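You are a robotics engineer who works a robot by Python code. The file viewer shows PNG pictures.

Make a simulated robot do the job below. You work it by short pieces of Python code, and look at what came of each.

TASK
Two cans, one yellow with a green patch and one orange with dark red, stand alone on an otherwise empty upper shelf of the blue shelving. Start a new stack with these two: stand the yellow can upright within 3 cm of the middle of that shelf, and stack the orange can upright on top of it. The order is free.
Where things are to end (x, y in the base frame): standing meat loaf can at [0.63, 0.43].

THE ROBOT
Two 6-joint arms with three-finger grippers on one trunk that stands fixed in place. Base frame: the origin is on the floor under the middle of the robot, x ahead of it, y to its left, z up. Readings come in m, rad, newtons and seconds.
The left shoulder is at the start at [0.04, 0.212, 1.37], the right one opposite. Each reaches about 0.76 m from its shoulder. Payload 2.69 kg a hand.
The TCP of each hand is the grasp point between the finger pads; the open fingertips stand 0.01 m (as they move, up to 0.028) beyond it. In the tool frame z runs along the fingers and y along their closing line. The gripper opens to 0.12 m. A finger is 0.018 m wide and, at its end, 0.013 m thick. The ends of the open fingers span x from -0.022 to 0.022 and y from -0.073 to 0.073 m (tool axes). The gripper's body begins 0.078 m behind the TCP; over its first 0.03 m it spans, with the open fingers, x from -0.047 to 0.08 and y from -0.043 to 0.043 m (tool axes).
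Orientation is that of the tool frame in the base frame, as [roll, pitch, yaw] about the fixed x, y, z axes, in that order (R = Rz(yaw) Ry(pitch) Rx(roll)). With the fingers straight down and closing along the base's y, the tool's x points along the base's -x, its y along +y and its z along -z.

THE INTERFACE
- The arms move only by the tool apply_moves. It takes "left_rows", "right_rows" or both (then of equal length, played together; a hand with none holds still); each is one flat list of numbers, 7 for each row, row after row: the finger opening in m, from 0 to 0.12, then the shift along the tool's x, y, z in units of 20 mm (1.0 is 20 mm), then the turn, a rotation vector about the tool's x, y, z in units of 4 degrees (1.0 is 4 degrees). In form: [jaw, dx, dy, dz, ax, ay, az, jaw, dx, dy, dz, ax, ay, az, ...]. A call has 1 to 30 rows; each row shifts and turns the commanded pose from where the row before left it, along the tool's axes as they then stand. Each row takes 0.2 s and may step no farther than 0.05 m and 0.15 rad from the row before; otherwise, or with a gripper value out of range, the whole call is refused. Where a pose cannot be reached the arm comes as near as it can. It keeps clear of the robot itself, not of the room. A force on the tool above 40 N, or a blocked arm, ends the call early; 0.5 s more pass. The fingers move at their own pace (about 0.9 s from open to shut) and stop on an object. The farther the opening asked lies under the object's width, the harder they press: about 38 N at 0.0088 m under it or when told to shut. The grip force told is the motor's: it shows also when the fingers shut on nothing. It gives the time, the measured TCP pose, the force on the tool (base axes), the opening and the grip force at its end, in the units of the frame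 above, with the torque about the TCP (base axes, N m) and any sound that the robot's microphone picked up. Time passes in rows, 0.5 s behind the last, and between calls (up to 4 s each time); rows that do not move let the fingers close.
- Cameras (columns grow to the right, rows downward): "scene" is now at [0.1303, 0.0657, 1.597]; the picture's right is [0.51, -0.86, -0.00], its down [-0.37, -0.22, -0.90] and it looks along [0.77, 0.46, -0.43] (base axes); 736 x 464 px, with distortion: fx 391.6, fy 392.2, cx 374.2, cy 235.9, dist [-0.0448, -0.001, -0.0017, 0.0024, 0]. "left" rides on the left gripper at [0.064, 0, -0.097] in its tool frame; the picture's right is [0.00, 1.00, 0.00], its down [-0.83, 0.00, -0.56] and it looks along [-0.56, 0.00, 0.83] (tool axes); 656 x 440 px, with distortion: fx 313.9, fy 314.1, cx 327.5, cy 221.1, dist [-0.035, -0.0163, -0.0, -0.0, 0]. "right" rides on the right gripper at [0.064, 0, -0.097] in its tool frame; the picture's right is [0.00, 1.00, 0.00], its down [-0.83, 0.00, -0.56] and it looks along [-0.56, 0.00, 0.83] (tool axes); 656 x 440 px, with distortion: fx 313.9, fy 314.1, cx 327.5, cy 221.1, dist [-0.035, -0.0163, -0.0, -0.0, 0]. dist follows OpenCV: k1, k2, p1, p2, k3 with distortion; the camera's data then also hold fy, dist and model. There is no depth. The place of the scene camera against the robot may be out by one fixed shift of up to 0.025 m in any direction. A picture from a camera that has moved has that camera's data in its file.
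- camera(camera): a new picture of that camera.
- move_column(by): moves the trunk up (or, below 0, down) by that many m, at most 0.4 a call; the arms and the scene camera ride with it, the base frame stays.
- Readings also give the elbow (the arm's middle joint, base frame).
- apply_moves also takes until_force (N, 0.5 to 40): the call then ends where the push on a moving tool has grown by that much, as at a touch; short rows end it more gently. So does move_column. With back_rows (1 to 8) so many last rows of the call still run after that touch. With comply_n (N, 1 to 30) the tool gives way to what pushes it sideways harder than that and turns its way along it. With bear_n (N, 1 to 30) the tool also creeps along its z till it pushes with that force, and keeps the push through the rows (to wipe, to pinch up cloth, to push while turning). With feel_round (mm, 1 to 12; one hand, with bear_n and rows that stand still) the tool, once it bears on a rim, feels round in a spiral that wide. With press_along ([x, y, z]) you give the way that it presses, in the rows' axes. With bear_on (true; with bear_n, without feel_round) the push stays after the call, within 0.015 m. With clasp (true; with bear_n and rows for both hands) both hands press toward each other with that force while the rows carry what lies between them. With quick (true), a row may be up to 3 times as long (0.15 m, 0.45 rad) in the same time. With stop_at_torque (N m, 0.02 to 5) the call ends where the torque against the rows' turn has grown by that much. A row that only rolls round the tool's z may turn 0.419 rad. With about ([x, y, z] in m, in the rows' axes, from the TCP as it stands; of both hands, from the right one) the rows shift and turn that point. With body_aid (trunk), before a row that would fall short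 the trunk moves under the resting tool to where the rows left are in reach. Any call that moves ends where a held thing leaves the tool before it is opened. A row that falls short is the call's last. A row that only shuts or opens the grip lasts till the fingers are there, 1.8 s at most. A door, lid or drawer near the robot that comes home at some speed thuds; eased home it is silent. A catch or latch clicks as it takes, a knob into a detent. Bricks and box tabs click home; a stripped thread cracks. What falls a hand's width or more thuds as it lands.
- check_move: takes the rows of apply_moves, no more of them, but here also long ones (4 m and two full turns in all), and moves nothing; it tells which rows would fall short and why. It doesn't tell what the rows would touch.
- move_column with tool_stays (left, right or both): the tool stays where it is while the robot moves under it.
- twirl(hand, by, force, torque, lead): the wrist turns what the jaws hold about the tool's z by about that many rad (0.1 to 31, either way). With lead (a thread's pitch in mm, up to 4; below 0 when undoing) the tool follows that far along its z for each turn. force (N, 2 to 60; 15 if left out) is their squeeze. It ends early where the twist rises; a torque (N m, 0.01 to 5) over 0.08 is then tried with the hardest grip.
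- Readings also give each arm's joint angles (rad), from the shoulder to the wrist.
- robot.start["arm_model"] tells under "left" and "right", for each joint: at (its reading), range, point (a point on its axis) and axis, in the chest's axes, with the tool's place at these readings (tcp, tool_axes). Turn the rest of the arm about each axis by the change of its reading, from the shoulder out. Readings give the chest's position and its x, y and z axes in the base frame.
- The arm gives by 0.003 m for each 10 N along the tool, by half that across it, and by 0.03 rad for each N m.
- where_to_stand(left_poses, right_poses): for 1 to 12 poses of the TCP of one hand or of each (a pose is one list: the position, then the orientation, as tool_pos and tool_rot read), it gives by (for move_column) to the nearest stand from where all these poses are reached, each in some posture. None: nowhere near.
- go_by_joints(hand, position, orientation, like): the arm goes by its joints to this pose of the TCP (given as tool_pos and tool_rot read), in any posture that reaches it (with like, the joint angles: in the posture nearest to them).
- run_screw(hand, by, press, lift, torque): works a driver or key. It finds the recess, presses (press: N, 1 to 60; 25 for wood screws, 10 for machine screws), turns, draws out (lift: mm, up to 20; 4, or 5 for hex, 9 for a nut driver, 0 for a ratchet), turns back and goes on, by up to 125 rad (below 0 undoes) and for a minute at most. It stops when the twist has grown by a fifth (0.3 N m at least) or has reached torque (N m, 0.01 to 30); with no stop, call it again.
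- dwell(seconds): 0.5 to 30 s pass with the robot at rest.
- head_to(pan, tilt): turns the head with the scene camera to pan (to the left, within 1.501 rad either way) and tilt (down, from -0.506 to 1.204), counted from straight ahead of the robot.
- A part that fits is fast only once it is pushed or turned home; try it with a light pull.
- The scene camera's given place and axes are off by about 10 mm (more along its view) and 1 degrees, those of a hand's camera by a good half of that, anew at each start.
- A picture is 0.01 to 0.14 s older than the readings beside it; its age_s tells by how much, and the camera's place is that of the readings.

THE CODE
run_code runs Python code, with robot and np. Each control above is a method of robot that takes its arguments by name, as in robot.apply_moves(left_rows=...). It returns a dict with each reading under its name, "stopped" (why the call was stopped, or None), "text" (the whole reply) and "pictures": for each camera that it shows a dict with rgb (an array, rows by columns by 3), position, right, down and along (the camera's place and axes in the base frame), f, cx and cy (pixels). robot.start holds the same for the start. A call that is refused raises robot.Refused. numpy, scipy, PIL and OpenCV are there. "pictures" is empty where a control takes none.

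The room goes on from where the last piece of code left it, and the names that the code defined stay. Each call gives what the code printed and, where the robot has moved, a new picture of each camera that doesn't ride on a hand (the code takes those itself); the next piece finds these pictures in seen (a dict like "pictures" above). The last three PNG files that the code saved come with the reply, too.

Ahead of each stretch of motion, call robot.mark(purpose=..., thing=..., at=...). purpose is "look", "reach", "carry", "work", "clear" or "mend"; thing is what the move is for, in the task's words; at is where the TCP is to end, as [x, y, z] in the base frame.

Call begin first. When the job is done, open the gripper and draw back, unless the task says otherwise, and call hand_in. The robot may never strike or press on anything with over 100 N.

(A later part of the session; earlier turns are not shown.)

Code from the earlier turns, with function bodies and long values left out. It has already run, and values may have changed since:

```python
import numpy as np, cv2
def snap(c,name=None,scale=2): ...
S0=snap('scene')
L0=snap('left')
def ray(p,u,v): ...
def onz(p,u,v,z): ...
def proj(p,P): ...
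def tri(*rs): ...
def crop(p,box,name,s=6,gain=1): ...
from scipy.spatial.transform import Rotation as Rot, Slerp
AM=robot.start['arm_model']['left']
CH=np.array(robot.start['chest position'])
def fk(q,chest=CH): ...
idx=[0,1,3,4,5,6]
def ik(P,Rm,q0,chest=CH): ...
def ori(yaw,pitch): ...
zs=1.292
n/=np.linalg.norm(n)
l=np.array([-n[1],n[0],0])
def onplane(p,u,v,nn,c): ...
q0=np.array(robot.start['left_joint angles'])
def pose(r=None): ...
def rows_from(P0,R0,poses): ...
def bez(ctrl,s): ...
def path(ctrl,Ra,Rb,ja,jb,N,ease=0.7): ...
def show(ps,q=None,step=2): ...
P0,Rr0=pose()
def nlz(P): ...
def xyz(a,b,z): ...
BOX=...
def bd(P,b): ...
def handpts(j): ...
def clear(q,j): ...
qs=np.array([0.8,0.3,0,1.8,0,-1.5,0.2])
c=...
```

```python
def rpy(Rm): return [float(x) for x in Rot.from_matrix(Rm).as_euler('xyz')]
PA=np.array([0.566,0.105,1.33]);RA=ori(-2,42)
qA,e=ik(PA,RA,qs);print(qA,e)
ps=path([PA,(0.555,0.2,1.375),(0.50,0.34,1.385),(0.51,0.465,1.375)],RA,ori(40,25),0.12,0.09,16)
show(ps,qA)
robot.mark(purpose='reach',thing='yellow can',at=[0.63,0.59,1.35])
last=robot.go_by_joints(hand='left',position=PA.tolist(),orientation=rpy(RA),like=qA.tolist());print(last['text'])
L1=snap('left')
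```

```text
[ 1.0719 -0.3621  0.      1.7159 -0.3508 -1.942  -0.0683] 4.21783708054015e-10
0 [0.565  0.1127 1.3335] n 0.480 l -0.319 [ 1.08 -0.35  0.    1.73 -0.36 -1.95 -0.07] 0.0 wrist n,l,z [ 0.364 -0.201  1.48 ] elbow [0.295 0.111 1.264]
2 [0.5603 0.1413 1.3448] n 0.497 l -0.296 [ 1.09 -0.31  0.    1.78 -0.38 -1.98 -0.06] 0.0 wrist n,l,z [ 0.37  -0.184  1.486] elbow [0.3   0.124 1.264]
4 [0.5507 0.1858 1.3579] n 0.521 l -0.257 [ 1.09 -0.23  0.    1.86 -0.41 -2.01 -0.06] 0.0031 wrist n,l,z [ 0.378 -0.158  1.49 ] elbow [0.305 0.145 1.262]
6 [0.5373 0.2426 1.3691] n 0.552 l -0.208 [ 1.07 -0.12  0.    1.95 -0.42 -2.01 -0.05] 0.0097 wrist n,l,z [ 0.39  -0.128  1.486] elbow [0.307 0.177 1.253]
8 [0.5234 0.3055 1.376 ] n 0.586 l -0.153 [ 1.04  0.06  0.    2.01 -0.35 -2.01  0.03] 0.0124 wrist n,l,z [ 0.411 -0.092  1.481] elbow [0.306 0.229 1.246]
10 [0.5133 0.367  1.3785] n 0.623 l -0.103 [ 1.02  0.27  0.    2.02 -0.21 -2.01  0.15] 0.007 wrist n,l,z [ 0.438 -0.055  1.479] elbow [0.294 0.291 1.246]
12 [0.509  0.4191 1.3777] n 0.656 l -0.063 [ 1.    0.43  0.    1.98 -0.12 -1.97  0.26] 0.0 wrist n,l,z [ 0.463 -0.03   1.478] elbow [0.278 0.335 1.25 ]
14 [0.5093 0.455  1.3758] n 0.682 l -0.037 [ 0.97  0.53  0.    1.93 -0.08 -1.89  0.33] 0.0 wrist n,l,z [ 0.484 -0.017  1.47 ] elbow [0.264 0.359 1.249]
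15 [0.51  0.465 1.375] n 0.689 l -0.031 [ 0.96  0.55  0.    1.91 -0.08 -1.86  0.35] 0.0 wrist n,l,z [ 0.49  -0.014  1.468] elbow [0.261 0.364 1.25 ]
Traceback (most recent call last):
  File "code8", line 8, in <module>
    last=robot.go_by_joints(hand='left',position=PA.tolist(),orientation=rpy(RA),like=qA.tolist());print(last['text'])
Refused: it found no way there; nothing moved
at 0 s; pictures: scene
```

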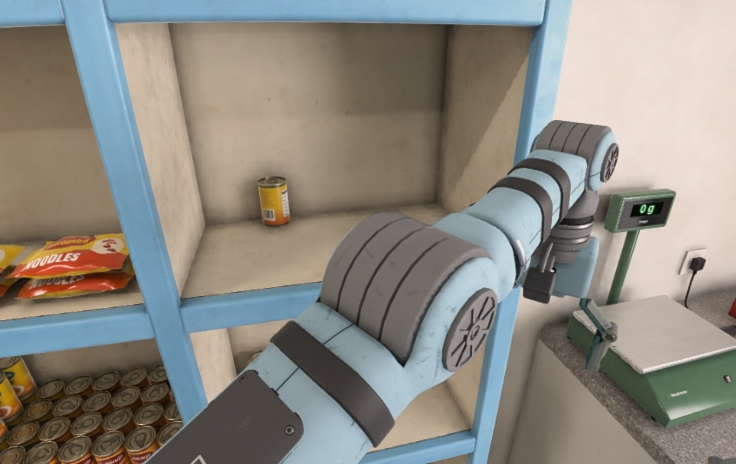

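```python
def onerow(P0,R0,P,Rm,j=0.12):
    return [j]+list(map(float,R0.T@(P-P0)/0.02))+list(map(float,np.degrees(Rot.from_matrix(R0.T@Rm).as_rotvec())/4))
for P,y,p in [((0.566,0.105,1.33),-2,42),((0.57,0.12,1.33),-15,42),((0.56,0.14,1.34),-10,30),((0.555,0.17,1.36),0,22),((0.585,0.10,1.31),-15,58),((0.55,0.2,1.385),12,20)]:
    P=np.array(P);q1,e=ik(P,ori(y,p),qs);print(P,y,p,q1,e)
    print('  ',robot.where_to_stand(left_poses=[P.tolist()+rpy(ori(y,p))])['text'])
    print('  ',robot.check_move(left_rows=onerow(P0,Rr0,P,ori(y,p)))['text'])
```

```text
[0.566 0.105 1.33 ] -2 42 [ 1.0719 -0.3621  0.      1.7159 -0.3508 -1.942  -0.0683] 4.21783708054015e-10
   by: 0.0
   left hand would fall short: row 1 (row 1: joint 3 at its end (1 is at the shoulder); short by 0.048 m and 0.838 rad; another posture of the arm reaches the last pose; with body_aid the robot looks for a place from which the rows are in reach)
[0.57 0.12 1.33] -15 42 [ 1.0884 -0.1753  0.      1.7217  0.0265 -1.9846 -0.1205] 3.096418071990827e-10
   by: 0.0
   left hand would fall short: row 1 (row 1: joint 3 at its end (1 is at the shoulder); short by 0.058 m and 0.873 rad; another posture of the arm reaches the last pose; with body_aid the robot looks for a place from which the rows are in reach)
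[0.56 0.14 1.34] -10 30 [ 0.9492 -0.1719  0.      1.9638 -0.0213 -1.8736 -0.1099] 4.239590796913326e-08
   by: 0.0
   left hand would fall short: row 1 (row 1: joint 3 at its end (1 is at the shoulder); short by 0.074 m and 1.047 rad; another posture of the arm reaches the last pose; with body_aid the robot looks for a place from which the rows are in reach)
[0.555 0.17  1.36 ] 0 22 [ 0.8988 -0.2085  0.      2.0705 -0.2041 -1.7725 -0.1015] 8.782203289319757e-10
   by: 0.0
   left hand would fall short: row 1 (row 1: joint 3 at its end (1 is at the shoulder); short by 0.108 m and 1.187 rad; another posture of the arm reaches the last pose; with body_aid the robot looks for a place from which the rows are in reach)
[0.585 0.1   1.31 ] -15 58 [ 1.269  -0.2144  0.      1.2912 -0.0264 -2.0071 -0.0928] 0.0014985984294623
   by: None
   left hand would fall short: row 1 (row 1: joint 3 at its end (1 is at the shoulder); short by 0.05 m and 0.593 rad; the last pose is in reach with the trunk moved by -0.15 m; with body_aid the robot looks for a place from which the rows are in reach)
[0.55  0.2   1.385] 12 20 [ 0.9536 -0.2699  0.      2.0546 -0.4646 -1.7484 -0.0924] 1.5385673273225904e-07
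   by: 0.0
   left hand would fall short: row 1 (row 1: joint 3 at its end (1 is at the shoulder); short by 0.146 m and 1.239 rad; another posture of the arm reaches the last pose; with body_aid the robot looks for a place from which the rows are in reach)
at 0 s; pictures: scene
```

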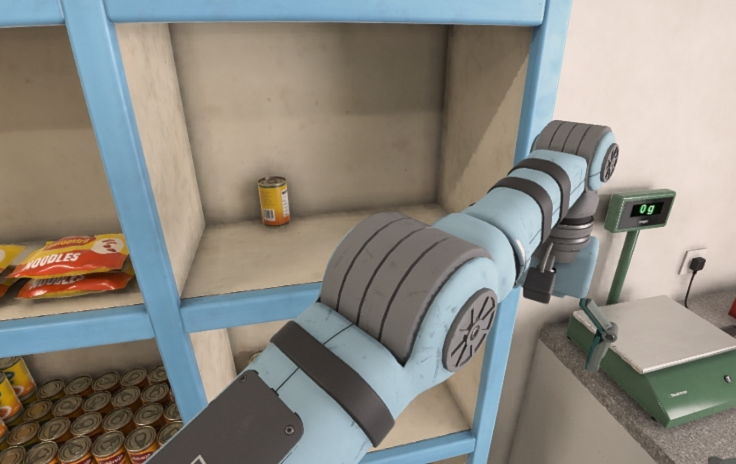

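```python
for P,y,p in [((0.56,0.14,1.34),-10,30),((0.56,0.11,1.32),-12,38),((0.55,0.10,1.32),-14,32),((0.575,0.09,1.30),-14,50),((0.53,0.11,1.31),-14,28)]:
    q1,e=ik(np.array(P),ori(y,p),qs);cs=[clear(q0+(q1-q0)*t,.12) for t in np.linspace(0,1,21)]
    print('goal',P,y,p,q1,round(e,4),min(c['shelf'][0] for c in cs),min(c['right'][0] for c in cs))
```

```text
goal (0.56, 0.14, 1.34) -10 30 [ 0.9492 -0.1719  0.      1.9638 -0.0213 -1.8736 -0.1099] 0.0 0.028 0.032
goal (0.56, 0.11, 1.32) -12 38 [ 0.9865 -0.2624  0.      1.849  -0.1037 -1.9363 -0.1439] 0.0 0.045 0.046
goal (0.55, 0.1, 1.32) -14 32 [ 0.894  -0.3013  0.      1.9728 -0.0975 -1.8688 -0.1912] 0.0 0.054 0.051
goal (0.575, 0.09, 1.3) -14 50 [ 1.1084 -0.2738  0.      1.5553 -0.1021 -1.9751 -0.1167] 0.0 0.052 0.053
goal (0.53, 0.11, 1.31) -14 28 [ 0.7815 -0.2935  0.      2.1295 -0.0693 -1.8473 -0.2179] 0.0 0.055 0.052
at 0 s; pictures: none, as the robot has not moved
```

```python
PA=np.array([0.55,0.10,1.32]);RA=ori(-15,30)
qA,e=ik(PA,RA,qs);print(qA,e)
last=robot.go_by_joints(hand='left',position=PA.tolist(),orientation=rpy(RA),like=qA.tolist());print(last['text'])
L1=snap('left')
```

```text
[ 0.8691 -0.2893  0.      1.997  -0.0618 -1.8376 -0.1959] 4.164213537654852e-12
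Traceback (most recent call last):
  File "code11", line 4, in <module>
    last=robot.go_by_joints(hand='left',position=PA.tolist(),orientation=rpy(RA),like=qA.tolist());print(last['text'])
Refused: it found no way there; nothing moved
at 0 s; pictures: scene
```

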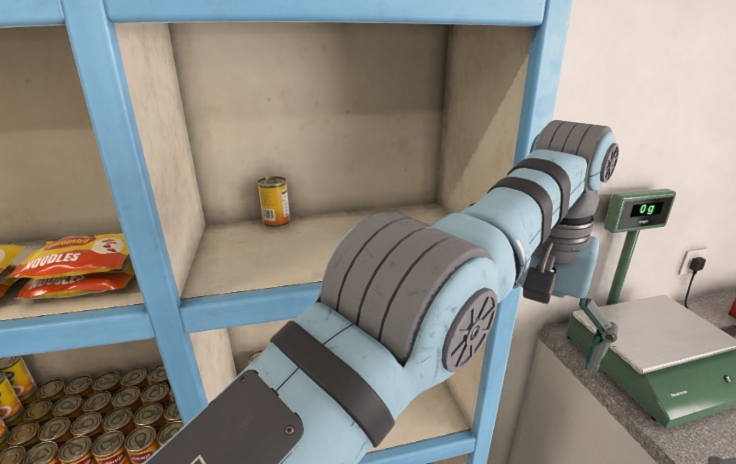

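```python
sh=np.array(AM['point'][1])+CH
W0=P0-0.2204*Rr0[:,2];u0=(W0-sh)/np.linalg.norm(W0-sh);print(W0,np.linalg.norm(W0-sh))
for q4 in (0.04,.1,.15,.2,.25,.3,.4):
    q=q0.copy();q[3]=q4;print(q4,np.linalg.norm(fk(q)[2][5]-sh))
for ext in (0.001,0.002,0.003,0.005):
  for up in (0,0.004):
    R1=ori(0,85);Pa=W0+u0*ext+up*np.cross(u0,[0.25,0.968,0])+0.2204*R1[:,2]
    ps=[(Pa,R1,.12)]
    for t in np.linspace(0.2,1,9):
        p_,r_,_=fk(q0+(qA-q0)*t);ps.append((p_,r_,.12))
    print(ext,up,robot.check_move(left_rows=sum([onerow(a[0],a[1],b[0],b[1]) for a,b in zip([(P0,Rr0)]+ps[:-1],ps)],[]))['text'])
```

```text
[0.5375 0.0844 1.5155] 0.5345018708782722
0.04 0.5329449845495575
0.1 0.5340528530273558
0.15 0.5346127192242623
0.2 0.534841864406172
0.25 0.5347401410018715
0.3 0.5343076145210718
0.4 0.5324514795165376
0.001 0 left hand would fall short: row 3, 4, 5, 6, 7, 8, 9, 10 (row 3: joint 3 at its end (1 is at the shoulder); short by 0.013 m and 0.122 rad; another posture of the arm reaches the last pose; with body_aid the robot looks for a place from which the rows are in reach)
0.001 0.004 left hand would fall short: row 3, 4, 5, 6, 7, 8, 9, 10 (row 3: joint 3 at its end (1 is at the shoulder); short by 0.013 m and 0.122 rad; another posture of the arm reaches the last pose; with body_aid the robot looks for a place from which the rows are in reach)
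0.002 0 every row is in reach
0.002 0.004 every row is in reach
0.003 0 every row is in reach
0.003 0.004 every row is in reach
0.005 0 left hand would fall short: row 1 (row 1: the arm is stretched; short by 0.01 m and 0.035 rad; another posture of the arm reaches the last pose; with body_aid the robot looks for a place from which the rows are in reach)
0.005 0.004 left hand would fall short: row 1 (row 1: the arm is stretched; short by 0.01 m and 0.035 rad; another posture of the arm reaches the last pose; with body_aid the robot looks for a place from which the rows are in reach)
at 0 s; pictures: scene
```

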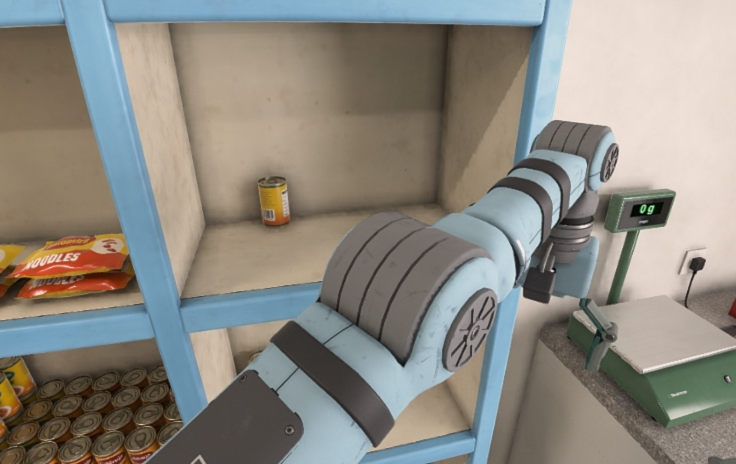

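```python
R1=ori(0,85);Pa=W0+u0*0.0025+0.002*np.cross(u0,[0.25,0.968,0])+0.2204*R1[:,2]
ps=[(Pa,R1,.12)]
for t,j in ((0.2,.115),(0.3,.11),(0.4,.105)):
    p_,r_,_=fk(q0+(qA-q0)*t);ps.append((p_,r_,j))
rows=rows_from(P0,Rr0,ps)
c=robot.check_move(left_rows=rows)['text'];print(c,[p[0] for p in ps])
if 'every row' in c:
    robot.mark(purpose='reach',thing='yellow can',at=[0.63,0.59,1.35])
    last=robot.apply_moves(left_rows=rows);print(last['text'])
    L1=snap('left')
```

```text
Traceback (most recent call last):
  File "code13", line 6, in <module>
    rows=rows_from(P0,Rr0,ps)
  File "code4", line 10, in rows_from
    assert np.linalg.norm(d)<0.05 and np.linalg.norm(a)<0.15,(np.linalg.norm(d),np.linalg.norm(a))
           ^^^^^^^^^^^^^^^^^^^^^^^^^^^^^^^^^^^^^^^^^^^^^^^^^
AssertionError: (np.float64(0.027335929568439846), np.float64(0.1665655883497246))
at 0 s; pictures: none, as the robot has not moved
```

```python
ps=[(Pa,R1,.12)]
for t,j in ((0.17,.116),(0.26,.112),(0.35,.108)):
    p_,r_,_=fk(q0+(qA-q0)*t);ps.append((p_,r_,j))
rows=rows_from(P0,Rr0,ps)
c=robot.check_move(left_rows=rows)['text'];print(c,[p[0] for p in ps])
if 'every row' in c:
    robot.mark(purpose='reach',thing='yellow can',at=[0.63,0.59,1.35])
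    last=robot.apply_moves(left_rows=rows);print(last['text'])
    L1=snap('left')
```

```text
every row is in reach [array([0.5585, 0.084 , 1.2985]), array([0.5739, 0.0691, 1.2928]), array([0.5882, 0.063 , 1.2933]), array([0.5985, 0.0589, 1.2947])]
t: 1.4
left_tool_pos: [0.597, 0.0597, 1.2939]
left_tool_rot: [-3.07, 0.362, 2.986]
left_wrist_force: [-0.9, -0.2, -0.1]
left_torque: [-0.02, 0.02, 0.01]
left_opening: 0.1078
left_grip_force: 0.1
left_joint angles: [1.484, -0.258, 0.0, 0.756, 0.016, -1.873, 0.093]
left_elbow: [0.324, 0.1382, 1.3734]
right_tool_pos: [0.5525, -0.2111, 1.1362]
right_tool_rot: [-3.141, 0.0, -3.141]
right_wrist_force: [-0.4, -0.4, 0.1]
right_torque: [0.0, 0.0, 0.04]
right_opening: 0.1201
right_grip_force: 0.0
right_joint angles: [1.187, 0.0, 0.0, 0.798, 0.0, -1.984, 0.0]
right_elbow: [0.3178, -0.213, 1.2868]
left joints allow a turn about the tool's z of: [2.967, -2.793]
trunk travel left (down, up): [-0.497, 0.0]
chest position: [-0.0003, 0.0001, 1.3702]
chest axes: [[1.0, 0.0, -0.0004], [0.0, 1.0, -0.0001], [0.0004, 0.0001, 1.0]]
head pan, tilt: [0.539, 0.449]
left {'position': array([0.5066, 0.0804, 1.3614]), 'right': array([ 0.1837,  0.9808, -0.0654]), 'down': array([ 0.5785, -0.0541,  0.8139]), 'along': array([ 0.7947, -0.1873, -0.5773]), 'f': 313.9, 'cx': 327.5, 'cy': 221.1, 'fy': 314.1, 'dist': array([-0.035 , -0.0163, -0.    , -0.    ,  0.    ]), 'model': 'radial', 'age_s': 0.028}
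at 1 s; pictures: scene, left.png
```

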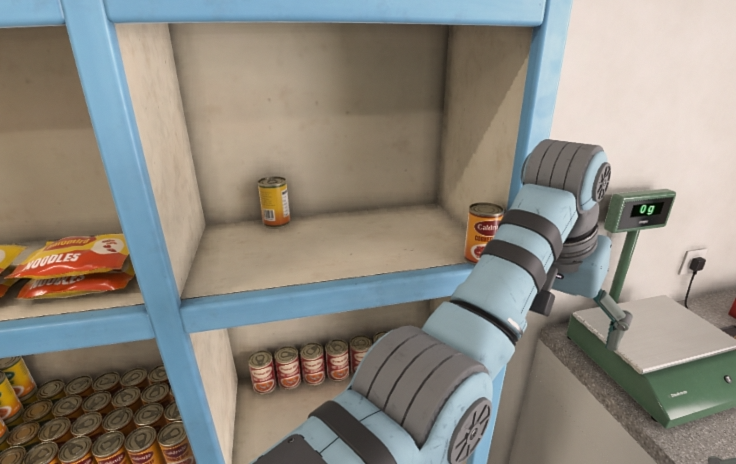

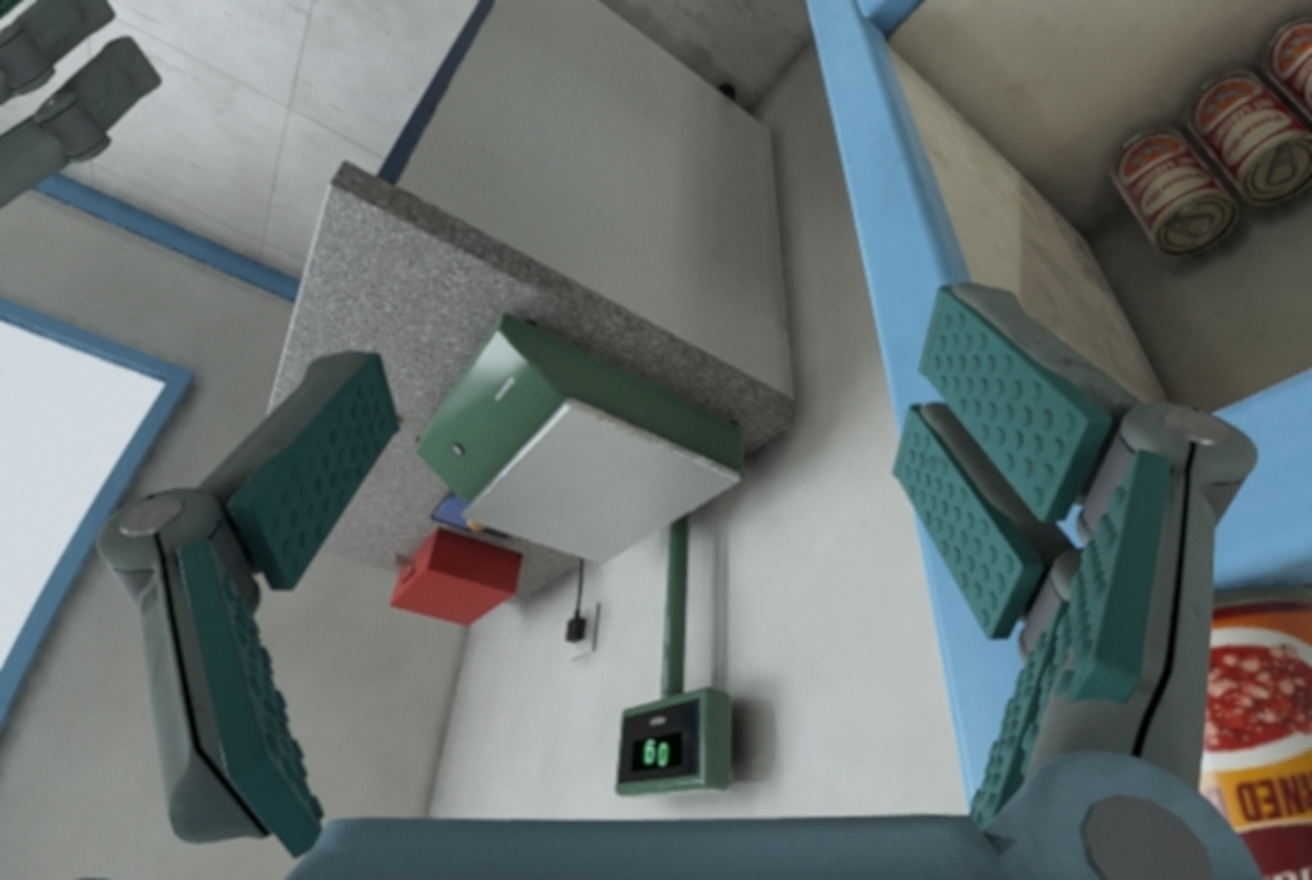

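```python
S1=seen['scene'];crop(S1,(440,185,540,285),'a.png',8)
print(nlz(onz(S1,486,208.5,zs+.088)),onz(S1,486,208.5,zs+.088))
from scipy.interpolate import CubicSpline, PchipInterpolator
from scipy.spatial.transform import RotationSpline
def spline(keys,N,ease=0.6):
    Ps=np.array([k[0] for k in keys],float);Rs=Rot.from_matrix([k[1] for k in keys]);J=[k[2] for k in keys]
    d=[np.hypot(np.linalg.norm(Ps[i+1]-Ps[i]),(Rs[i].inv()*Rs[i+1]).magnitude()/3) for i in range(len(keys)-1)]
    T=np.r_[0,np.cumsum(d)];T/=T[-1]
    cp=CubicSpline(T,Ps,bc_type='natural');rv=CubicSpline(T,(Rs[0].inv()*Rs).as_rotvec(),bc_type='natural');out=[]
    for k in range(1,N+1):
        t=k/N;s=min(1,(1-ease)*t+ease*(3*t*t-2*t**3))
        out.append((cp(s),(Rs[0]*Rot.from_rotvec(rv(s))).as_matrix(),float(np.interp(s,T,J))))
    return out
def audit(ps,step=1):
    q=np.array(last['left_joint angles'])
    for i,(P,Rm,j) in enumerate(ps):
        q,e=ik(P,Rm,q);c=clear(q,j)
        if i%step==0 or i==len(ps)-1: print(i,P,q.round(2)[idx],round(e,4),{k:min(v) for k,v in c.items()})
Pc,Rc=pose()
keys=[(Pc,Rc,.108),((0.58,0.10,1.33),ori(-8,40),.1),((0.54,0.22,1.37),ori(8,22),.095),((0.505,0.36,1.375),ori(27,21),.09),((0.51,0.475,1.37),ori(40,25),.09)]
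PS=spline(keys,20);audit(PS)
print(robot.check_move(left_rows=rows_from(Pc,Rc,PS))['text'])
```

```text
[[ 0.6281 -0.3401  1.38  ]] [0.6849 0.2027 1.38  ]
0 [0.5959 0.0619 1.297 ] [ 1.42 -0.27  0.9  -0.01 -1.91  0.08] 0.0 {'shelf': 0.066, 'top': 0.165, 'left': 0.312, 'right': 0.064, 'back': 0.336}
1 [0.5943 0.0649 1.3012] [ 1.35 -0.28  1.06 -0.05 -1.93  0.05] 0.0 {'shelf': 0.065, 'top': 0.173, 'left': 0.315, 'right': 0.063, 'back': 0.337}
2 [0.5922 0.0691 1.3064] [ 1.28 -0.29  1.22 -0.09 -1.94  0.02] 0.0 {'shelf': 0.063, 'top': 0.183, 'left': 0.319, 'right': 0.062, 'back': 0.338}
3 [0.5895 0.0751 1.3126] [ 1.21 -0.3   1.37 -0.13 -1.94 -0.01] 0.0 {'shelf': 0.062, 'top': 0.194, 'left': 0.322, 'right': 0.061, 'back': 0.336}
4 [0.5859 0.0839 1.3199] [ 1.15 -0.31  1.52 -0.17 -1.92 -0.05] 0.0 {'shelf': 0.062, 'top': 0.206, 'left': 0.325, 'right': 0.062, 'back': 0.332}
5 [0.5811 0.0969 1.3283] [ 1.08 -0.31  1.66 -0.2  -1.89 -0.09] 0.0 {'shelf': 0.063, 'top': 0.208, 'left': 0.324, 'right': 0.066, 'back': 0.328}
6 [0.5746 0.1155 1.3378] [ 1.03 -0.3   1.79 -0.22 -1.87 -0.11] 0.0 {'shelf': 0.062, 'top': 0.208, 'left': 0.314, 'right': 0.076, 'back': 0.32}
7 [0.5665 0.1398 1.348 ] [ 0.98 -0.27  1.91 -0.24 -1.85 -0.11] 0.0 {'shelf': 0.055, 'top': 0.207, 'left': 0.298, 'right': 0.096, 'back': 0.31}
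8 [0.557  0.1687 1.3579] [ 0.95 -0.22  2.01 -0.24 -1.84 -0.1 ] 0.0 {'shelf': 0.051, 'top': 0.204, 'left': 0.281, 'right': 0.111, 'back': 0.299}
9 [0.5464 0.2007 1.3662] [ 0.93 -0.15  2.09 -0.25 -1.85 -0.07] 0.0 {'shelf': 0.05, 'top': 0.198, 'left': 0.262, 'right': 0.107, 'back': 0.286}
10 [0.5353 0.234  1.3721] [ 0.92 -0.07  2.15 -0.24 -1.87 -0.03] 0.0 {'shelf': 0.051, 'top': 0.191, 'left': 0.229, 'right': 0.114, 'back': 0.274}
11 [0.5245 0.2675 1.3752] [ 0.92  0.02  2.19 -0.23 -1.89  0.02] 0.0 {'shelf': 0.053, 'top': 0.186, 'left': 0.197, 'right': 0.133, 'back': 0.261}
12 [0.5152 0.3006 1.3761] [ 0.91  0.12  2.21 -0.21 -1.92  0.08] 0.0 {'shelf': 0.054, 'top': 0.182, 'left': 0.166, 'right': 0.158, 'back': 0.247}
13 [0.5084 0.333  1.3758] [ 0.91  0.22  2.2  -0.18 -1.94  0.15] 0.0 {'shelf': 0.053, 'top': 0.176, 'left': 0.138, 'right': 0.185, 'back': 0.233}
14 [0.5047 0.364  1.3749] [ 0.91  0.32  2.17 -0.14 -1.94  0.21] 0.0 {'shelf': 0.052, 'top': 0.171, 'left': 0.114, 'right': 0.211, 'back': 0.216}
15 [0.504  0.393  1.3737] [ 0.91  0.41  2.12 -0.1  -1.93  0.27] 0.0 {'shelf': 0.051, 'top': 0.164, 'left': 0.094, 'right': 0.227, 'back': 0.199}
16 [0.505  0.4193 1.3726] [ 0.91  0.48  2.06 -0.07 -1.9   0.32] 0.0 {'shelf': 0.05, 'top': 0.157, 'left': 0.077, 'right': 0.242, 'back': 0.182}
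17 [0.5067 0.4421 1.3715] [ 0.92  0.53  2.   -0.05 -1.88  0.35] 0.0 {'shelf': 0.046, 'top': 0.149, 'left': 0.064, 'right': 0.256, 'back': 0.167}
18 [0.5085 0.4609 1.3707] [ 0.93  0.57  1.94 -0.04 -1.85  0.37] 0.0 {'shelf': 0.038, 'top': 0.143, 'left': 0.053, 'right': 0.266, 'back': 0.154}
19 [0.51  0.475 1.37 ] [ 0.94  0.59  1.9  -0.04 -1.83  0.38] 0.0 {'shelf': 0.035, 'top': 0.138, 'left': 0.045, 'right': 0.274, 'back': 0.145}
every row is in reach
at 1 s; pictures: scene, a.png
```

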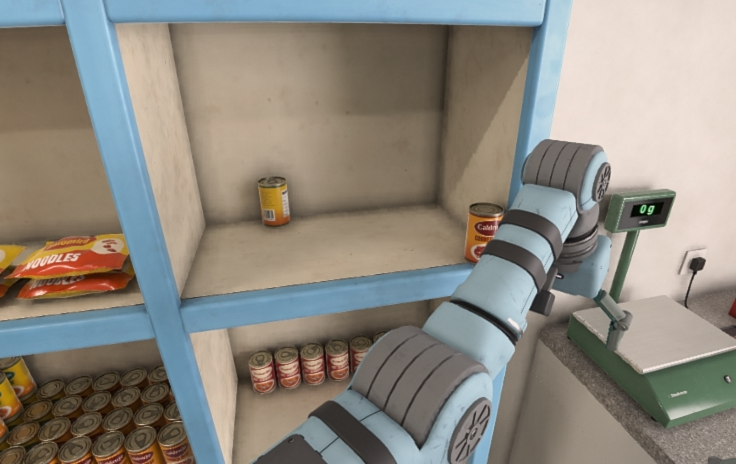

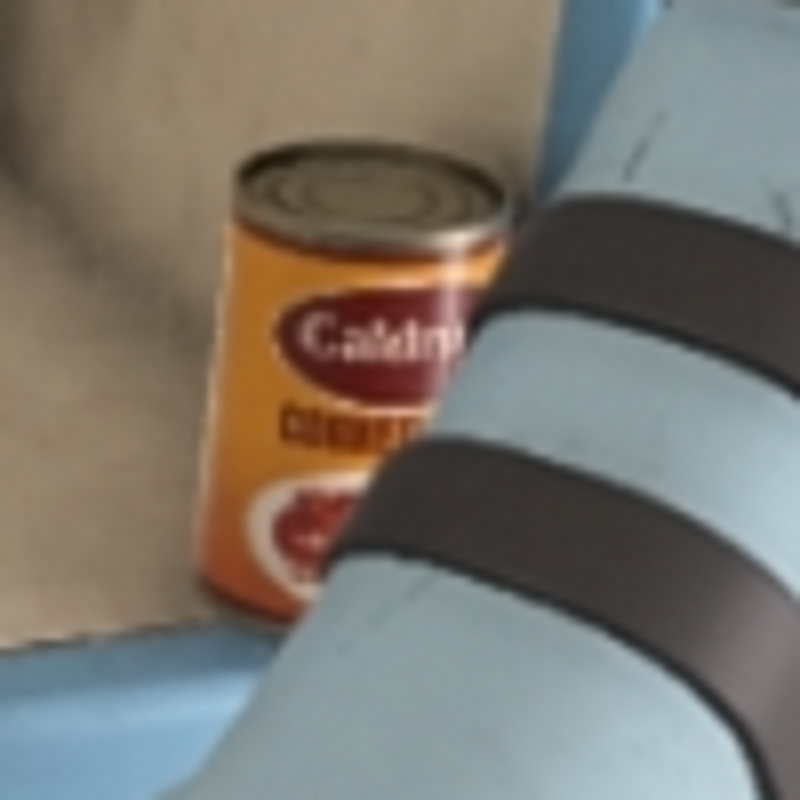

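```python
robot.mark(purpose='reach',thing='yellow can',at=[0.625,0.585,1.35])
last=robot.apply_moves(left_rows=rows_from(Pc,Rc,PS));print(last['text'])
L2=snap('left');S2=snap('scene')
```

```text
t: 6.6
left_tool_pos: [0.5117, 0.4745, 1.3712]
left_tool_rot: [-3.137, 1.131, -2.44]
left_wrist_force: [-1.4, 0.2, 0.8]
left_torque: [0.0, -0.02, 0.01]
left_opening: 0.0903
left_grip_force: 0.0
left_joint angles: [0.942, 0.588, 0.0, 1.899, -0.035, -1.833, 0.379]
left_elbow: [0.2549, 0.3745, 1.2495]
right_tool_pos: [0.5524, -0.2109, 1.1363]
right_tool_rot: [-3.141, 0.0, -3.141]
right_wrist_force: [-0.3, -1.0, -0.4]
right_torque: [-0.02, -0.03, 0.04]
right_opening: 0.1201
right_grip_force: 0.1
right_joint angles: [1.187, 0.0, 0.0, 0.798, 0.0, -1.984, 0.0]
right_elbow: [0.3178, -0.213, 1.2868]
left joints allow a turn about the tool's z of: [3.316, -2.618]
trunk travel left (down, up): [-0.497, 0.0]
chest position: [-0.0005, 0.0002, 1.3702]
chest axes: [[1.0, 0.0, -0.0003], [0.0, 1.0, -0.0001], [0.0003, 0.0001, 1.0]]
head pan, tilt: [0.539, 0.449]
left {'position': array([0.4223, 0.4006, 1.3538]), 'right': array([-0.6408,  0.7677,  0.0014]), 'down': array([-0.1158, -0.0985,  0.9884]), 'along': array([0.7589, 0.6332, 0.152 ]), 'f': 313.9, 'cx': 327.5, 'cy': 221.1, 'fy': 314.1, 'dist': array([-0.035 , -0.0163, -0.    , -0.    ,  0.    ]), 'model': 'radial', 'age_s': 0.029}
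scene {'position': array([0.1303, 0.066 , 1.5974]), 'right': array([ 0.5139, -0.8579,  0.    ]), 'down': array([-0.3721, -0.2229, -0.901 ]), 'along': array([ 0.773 ,  0.463 , -0.4337]), 'f': 391.6, 'cx': 374.2, 'cy': 235.9, 'fy': 392.2, 'dist': array([-0.0448, -0.001 , -0.0017,  0.0024,  0.    ]), 'model': 'radial', 'age_s': 0.05}
at 7 s; pictures: scene, left.png, scene.png
```

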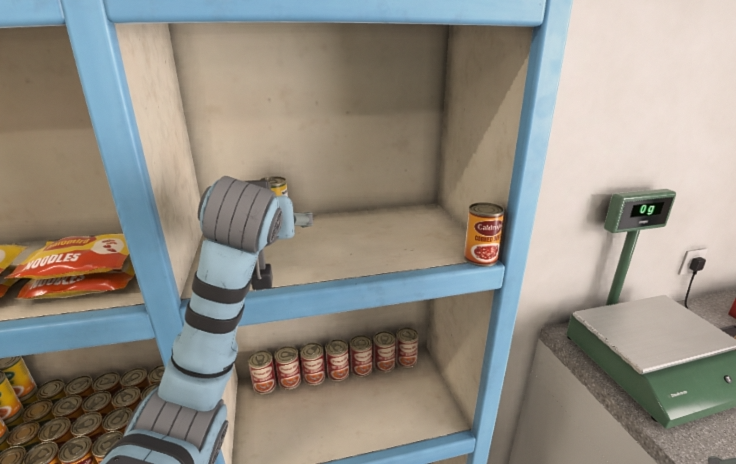

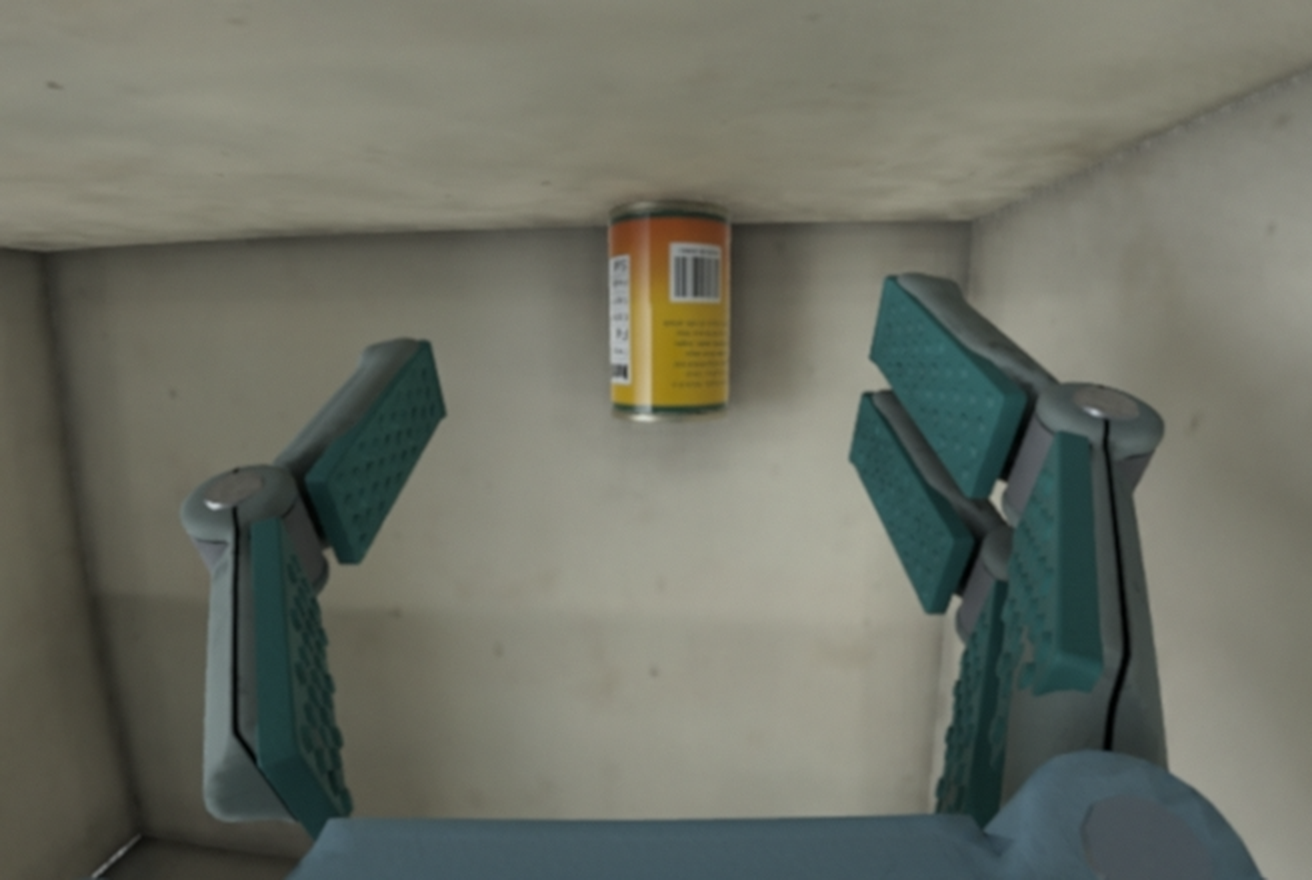

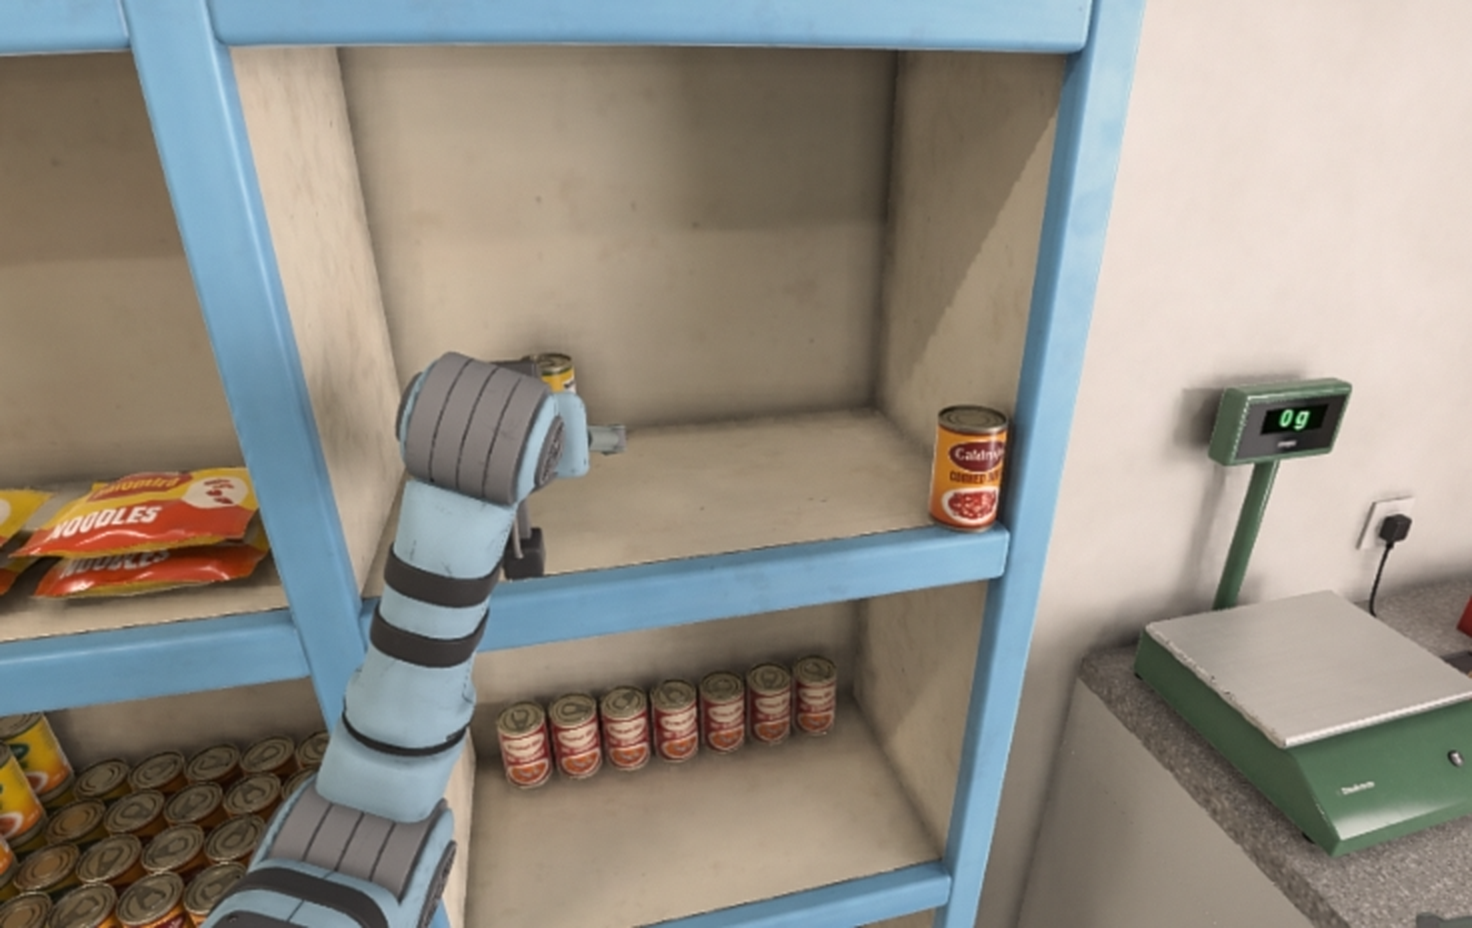

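```python
crop(L2,(280,90,390,220),'a.png',8);crop(S2,(440,190,540,300),'b.png',8)
print('bottom front',tri(ray(S0,276.4,226.7),ray(L2,335,100)))
print('top front',tri(ray(S0,272.5,184.5),ray(L2,335,210)))
print('backleft',tri(ray(S0,205.3,224.7),ray(L2,485.5,110)))
print('backright',tri(ray(S0,438.3,202.3),ray(L2,22.5,126)))
def canpts(c,r,h):
    a=np.linspace(0,2*np.pi,360,endpoint=False)
    b=np.stack([c[0]+r*np.cos(a),c[1]+r*np.sin(a),0*a+c[2]],1);return b,b+[0,0,h]
o,d1=ray(L2,304.6,150);o,d2=ray(L2,365.2,150);h1=np.arctan2(d1[1],d1[0]);h2=np.arctan2(d2[1],d2[0])
for r in (.025,.026,.0265,.027):
    D=r/np.sin(abs(h2-h1)/2);hm=(h1+h2)/2;print(r,D,o[:2]+D*np.array([np.cos(hm),np.sin(hm)]),[o[2]+(D-r)*ray(L2,335,v)[1][2]/np.linalg.norm(ray(L2,335,v)[1][:2]) for v in (100,210)])
```

```text
bottom front (array([0.5955, 0.5525, 1.3031]), [np.float64(0.00027164738131053883), np.float64(0.000271647381310549)])
top front (array([0.6005, 0.5561, 1.3816]), [np.float64(0.00045129099431908196), np.float64(0.0004512909943190124)])
backleft (array([0.5486, 0.6915, 1.2963]), [np.float64(0.003692528823085076), np.float64(0.0036925288230850984)])
backright (array([0.8846, 0.3572, 1.2975]), [np.float64(0.0032338554414575818), np.float64(0.0032338554414581607)])
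0.025 0.2656386071011445 [0.6223 0.5755] [np.float64(1.3006905292616504), np.float64(1.3821486864764616)]
0.026 0.2762641513851903 [0.6303 0.5825] [np.float64(1.2985661504321164), np.float64(1.3832826339355202)]
0.0265 0.2815769235272132 [0.6343 0.586 ] [np.float64(1.2975039610173493), np.float64(1.3838496076650493)]
0.027 0.28688969566923606 [0.6383 0.5895] [np.float64(1.2964417716025824), np.float64(1.3844165813945786)]
at 7 s; pictures: a.png, b.png
```

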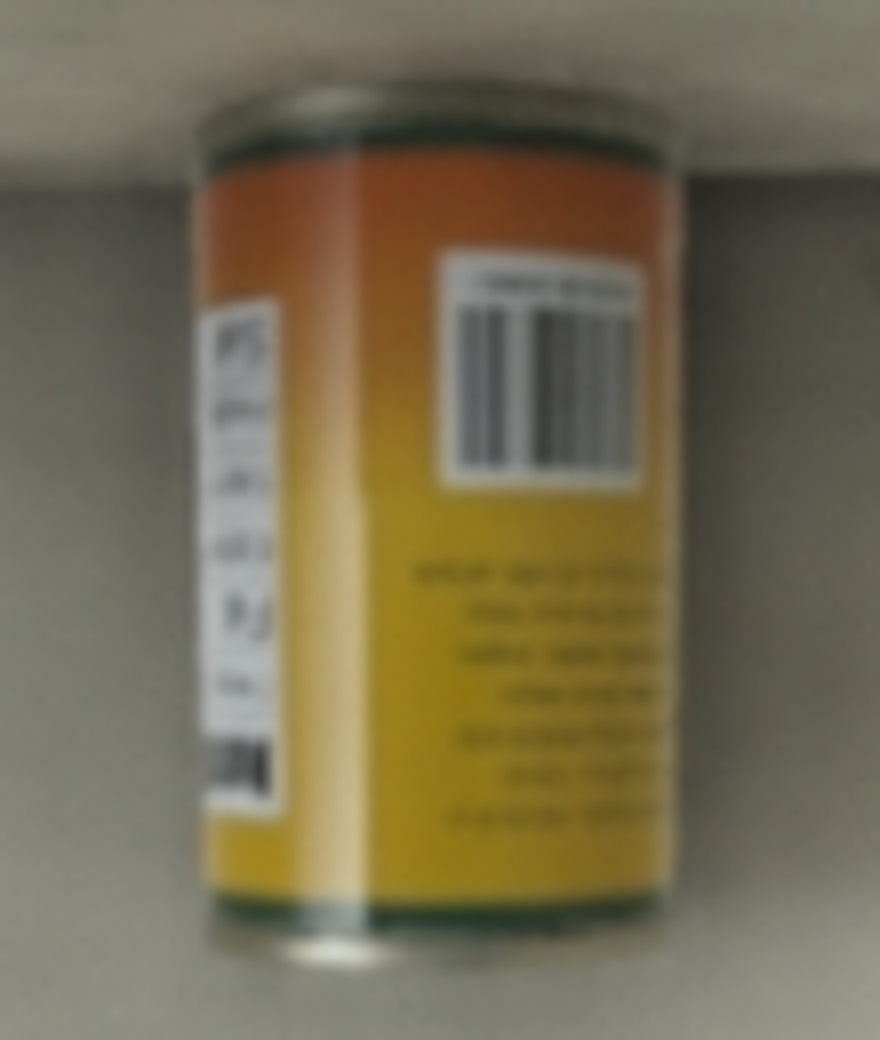

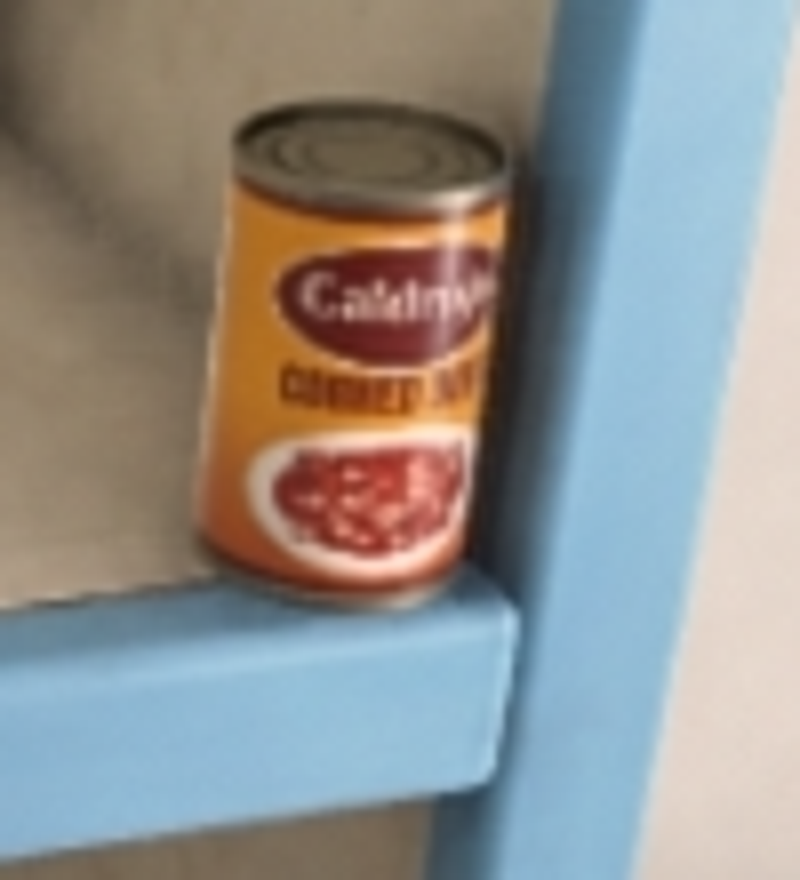

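```python
def intool(p,r,u,v,y):
    P,Rm=pose(r);o,d=ray(p,u,v);o=Rm.T@(o-P);d=Rm.T@d;return o+d*(y-o[1])/d[1]
r2=last
for nm,u,v,y in [('A tip',430,341,-.045),('A tip',446,414,-.045),('A base',358,563,-.045),('B tip',886,277,.045),('B tip',869,358,.045),('C tip',864,394,.045),('C tip',850,459,.045),('C base',925,612,.045)]:
    print(nm,intool(L2,r2,u/2-.25,v/2-.25,y))
for nm,u,v,y in [('A tip',339,371,-.06),('A tip',361,440,-.06),('B tip',984,298,.06),('C tip',929,489,.06)]:
    print(nm,intool(L0,robot.start,u/2-.25,v/2-.25,y))
Pc,Rc=pose()
RY=ori(42,25)
PS=path([Pc,(0.573,0.532,1.358)],Rc,RY,.09,.08,5);audit(PS)
rows=rows_from(Pc,Rc,PS);c=robot.check_move(left_rows=rows)['text'];print(c)
if 'every row' in c:
    last=robot.apply_moves(left_rows=rows);print(last['text'][:330]);r3=last
    L3=snap('left')
```

```text
A tip [ 0.0119 -0.045   0.0186]
A tip [-0.0053 -0.045   0.0186]
A base [-0.003 -0.045 -0.029]
B tip [0.0245 0.045  0.0197]
B tip [0.007  0.045  0.0202]
C tip [-0.0009  0.045   0.0189]
C tip [-0.0181  0.045   0.0192]
C base [-0.0155  0.045  -0.028 ]
A tip [ 0.0105 -0.06    0.0084]
A tip [-0.0053 -0.06    0.0086]
B tip [0.0233 0.06   0.0116]
C tip [-0.0204  0.06    0.0113]
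0 [0.5198 0.4821 1.3694] [ 0.96  0.58  1.84 -0.04 -1.79  0.37] 0.0 {'shelf': 0.033, 'top': 0.132, 'left': 0.047, 'right': 0.273, 'back': 0.133}
1 [0.5342 0.4956 1.3664] [ 0.97  0.58  1.74 -0.05 -1.71  0.37] 0.0 {'shelf': 0.029, 'top': 0.126, 'left': 0.049, 'right': 0.273, 'back': 0.114}
2 [0.5505 0.5109 1.3628] [ 1.    0.58  1.63 -0.06 -1.62  0.36] 0.0 {'shelf': 0.026, 'top': 0.122, 'left': 0.052, 'right': 0.274, 'back': 0.092}
3 [0.5649 0.5244 1.3598] [ 1.03  0.57  1.52 -0.08 -1.54  0.35] 0.0 {'shelf': 0.023, 'top': 0.12, 'left': 0.054, 'right': 0.274, 'back': 0.073}
4 [0.573 0.532 1.358] [ 1.05  0.56  1.46 -0.09 -1.49  0.35] 0.0 {'shelf': 0.021, 'top': 0.12, 'left': 0.055, 'right': 0.274, 'back': 0.062}
every row is in reach
t: 8.1
left_tool_pos: [0.572, 0.5313, 1.3568]
left_tool_rot: [-3.133, 1.131, -2.406]
left_wrist_force: [0.6, -0.1, 0.2]
left_torque: [0.05, 0.0, 0.0]
left_opening: 0.0797
left_grip_force: 0.1
left_joint angles: [1.038, 0.574, 0.0, 1.473, -0.072, -1.496, 0.354]
left_elbow: [0.2657, 0.3715, 1.2718]
right_tool_pos: [0.5526, -0.2109
left {'position': array([0.4853, 0.4548, 1.3397]), 'right': array([-0.6633,  0.7483,  0.0008]), 'down': array([-0.1117, -0.0999,  0.9888]), 'along': array([0.74  , 0.6557, 0.1499]), 'f': 313.9, 'cx': 327.5, 'cy': 221.1, 'fy': 314.1, 'dist': array([-0.035 , -0.0163, -0.    , -0.    ,  0.    ]), 'model': 'radial', 'age_s': 0.055}
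at 8 s; pictures: scene, left.png
```

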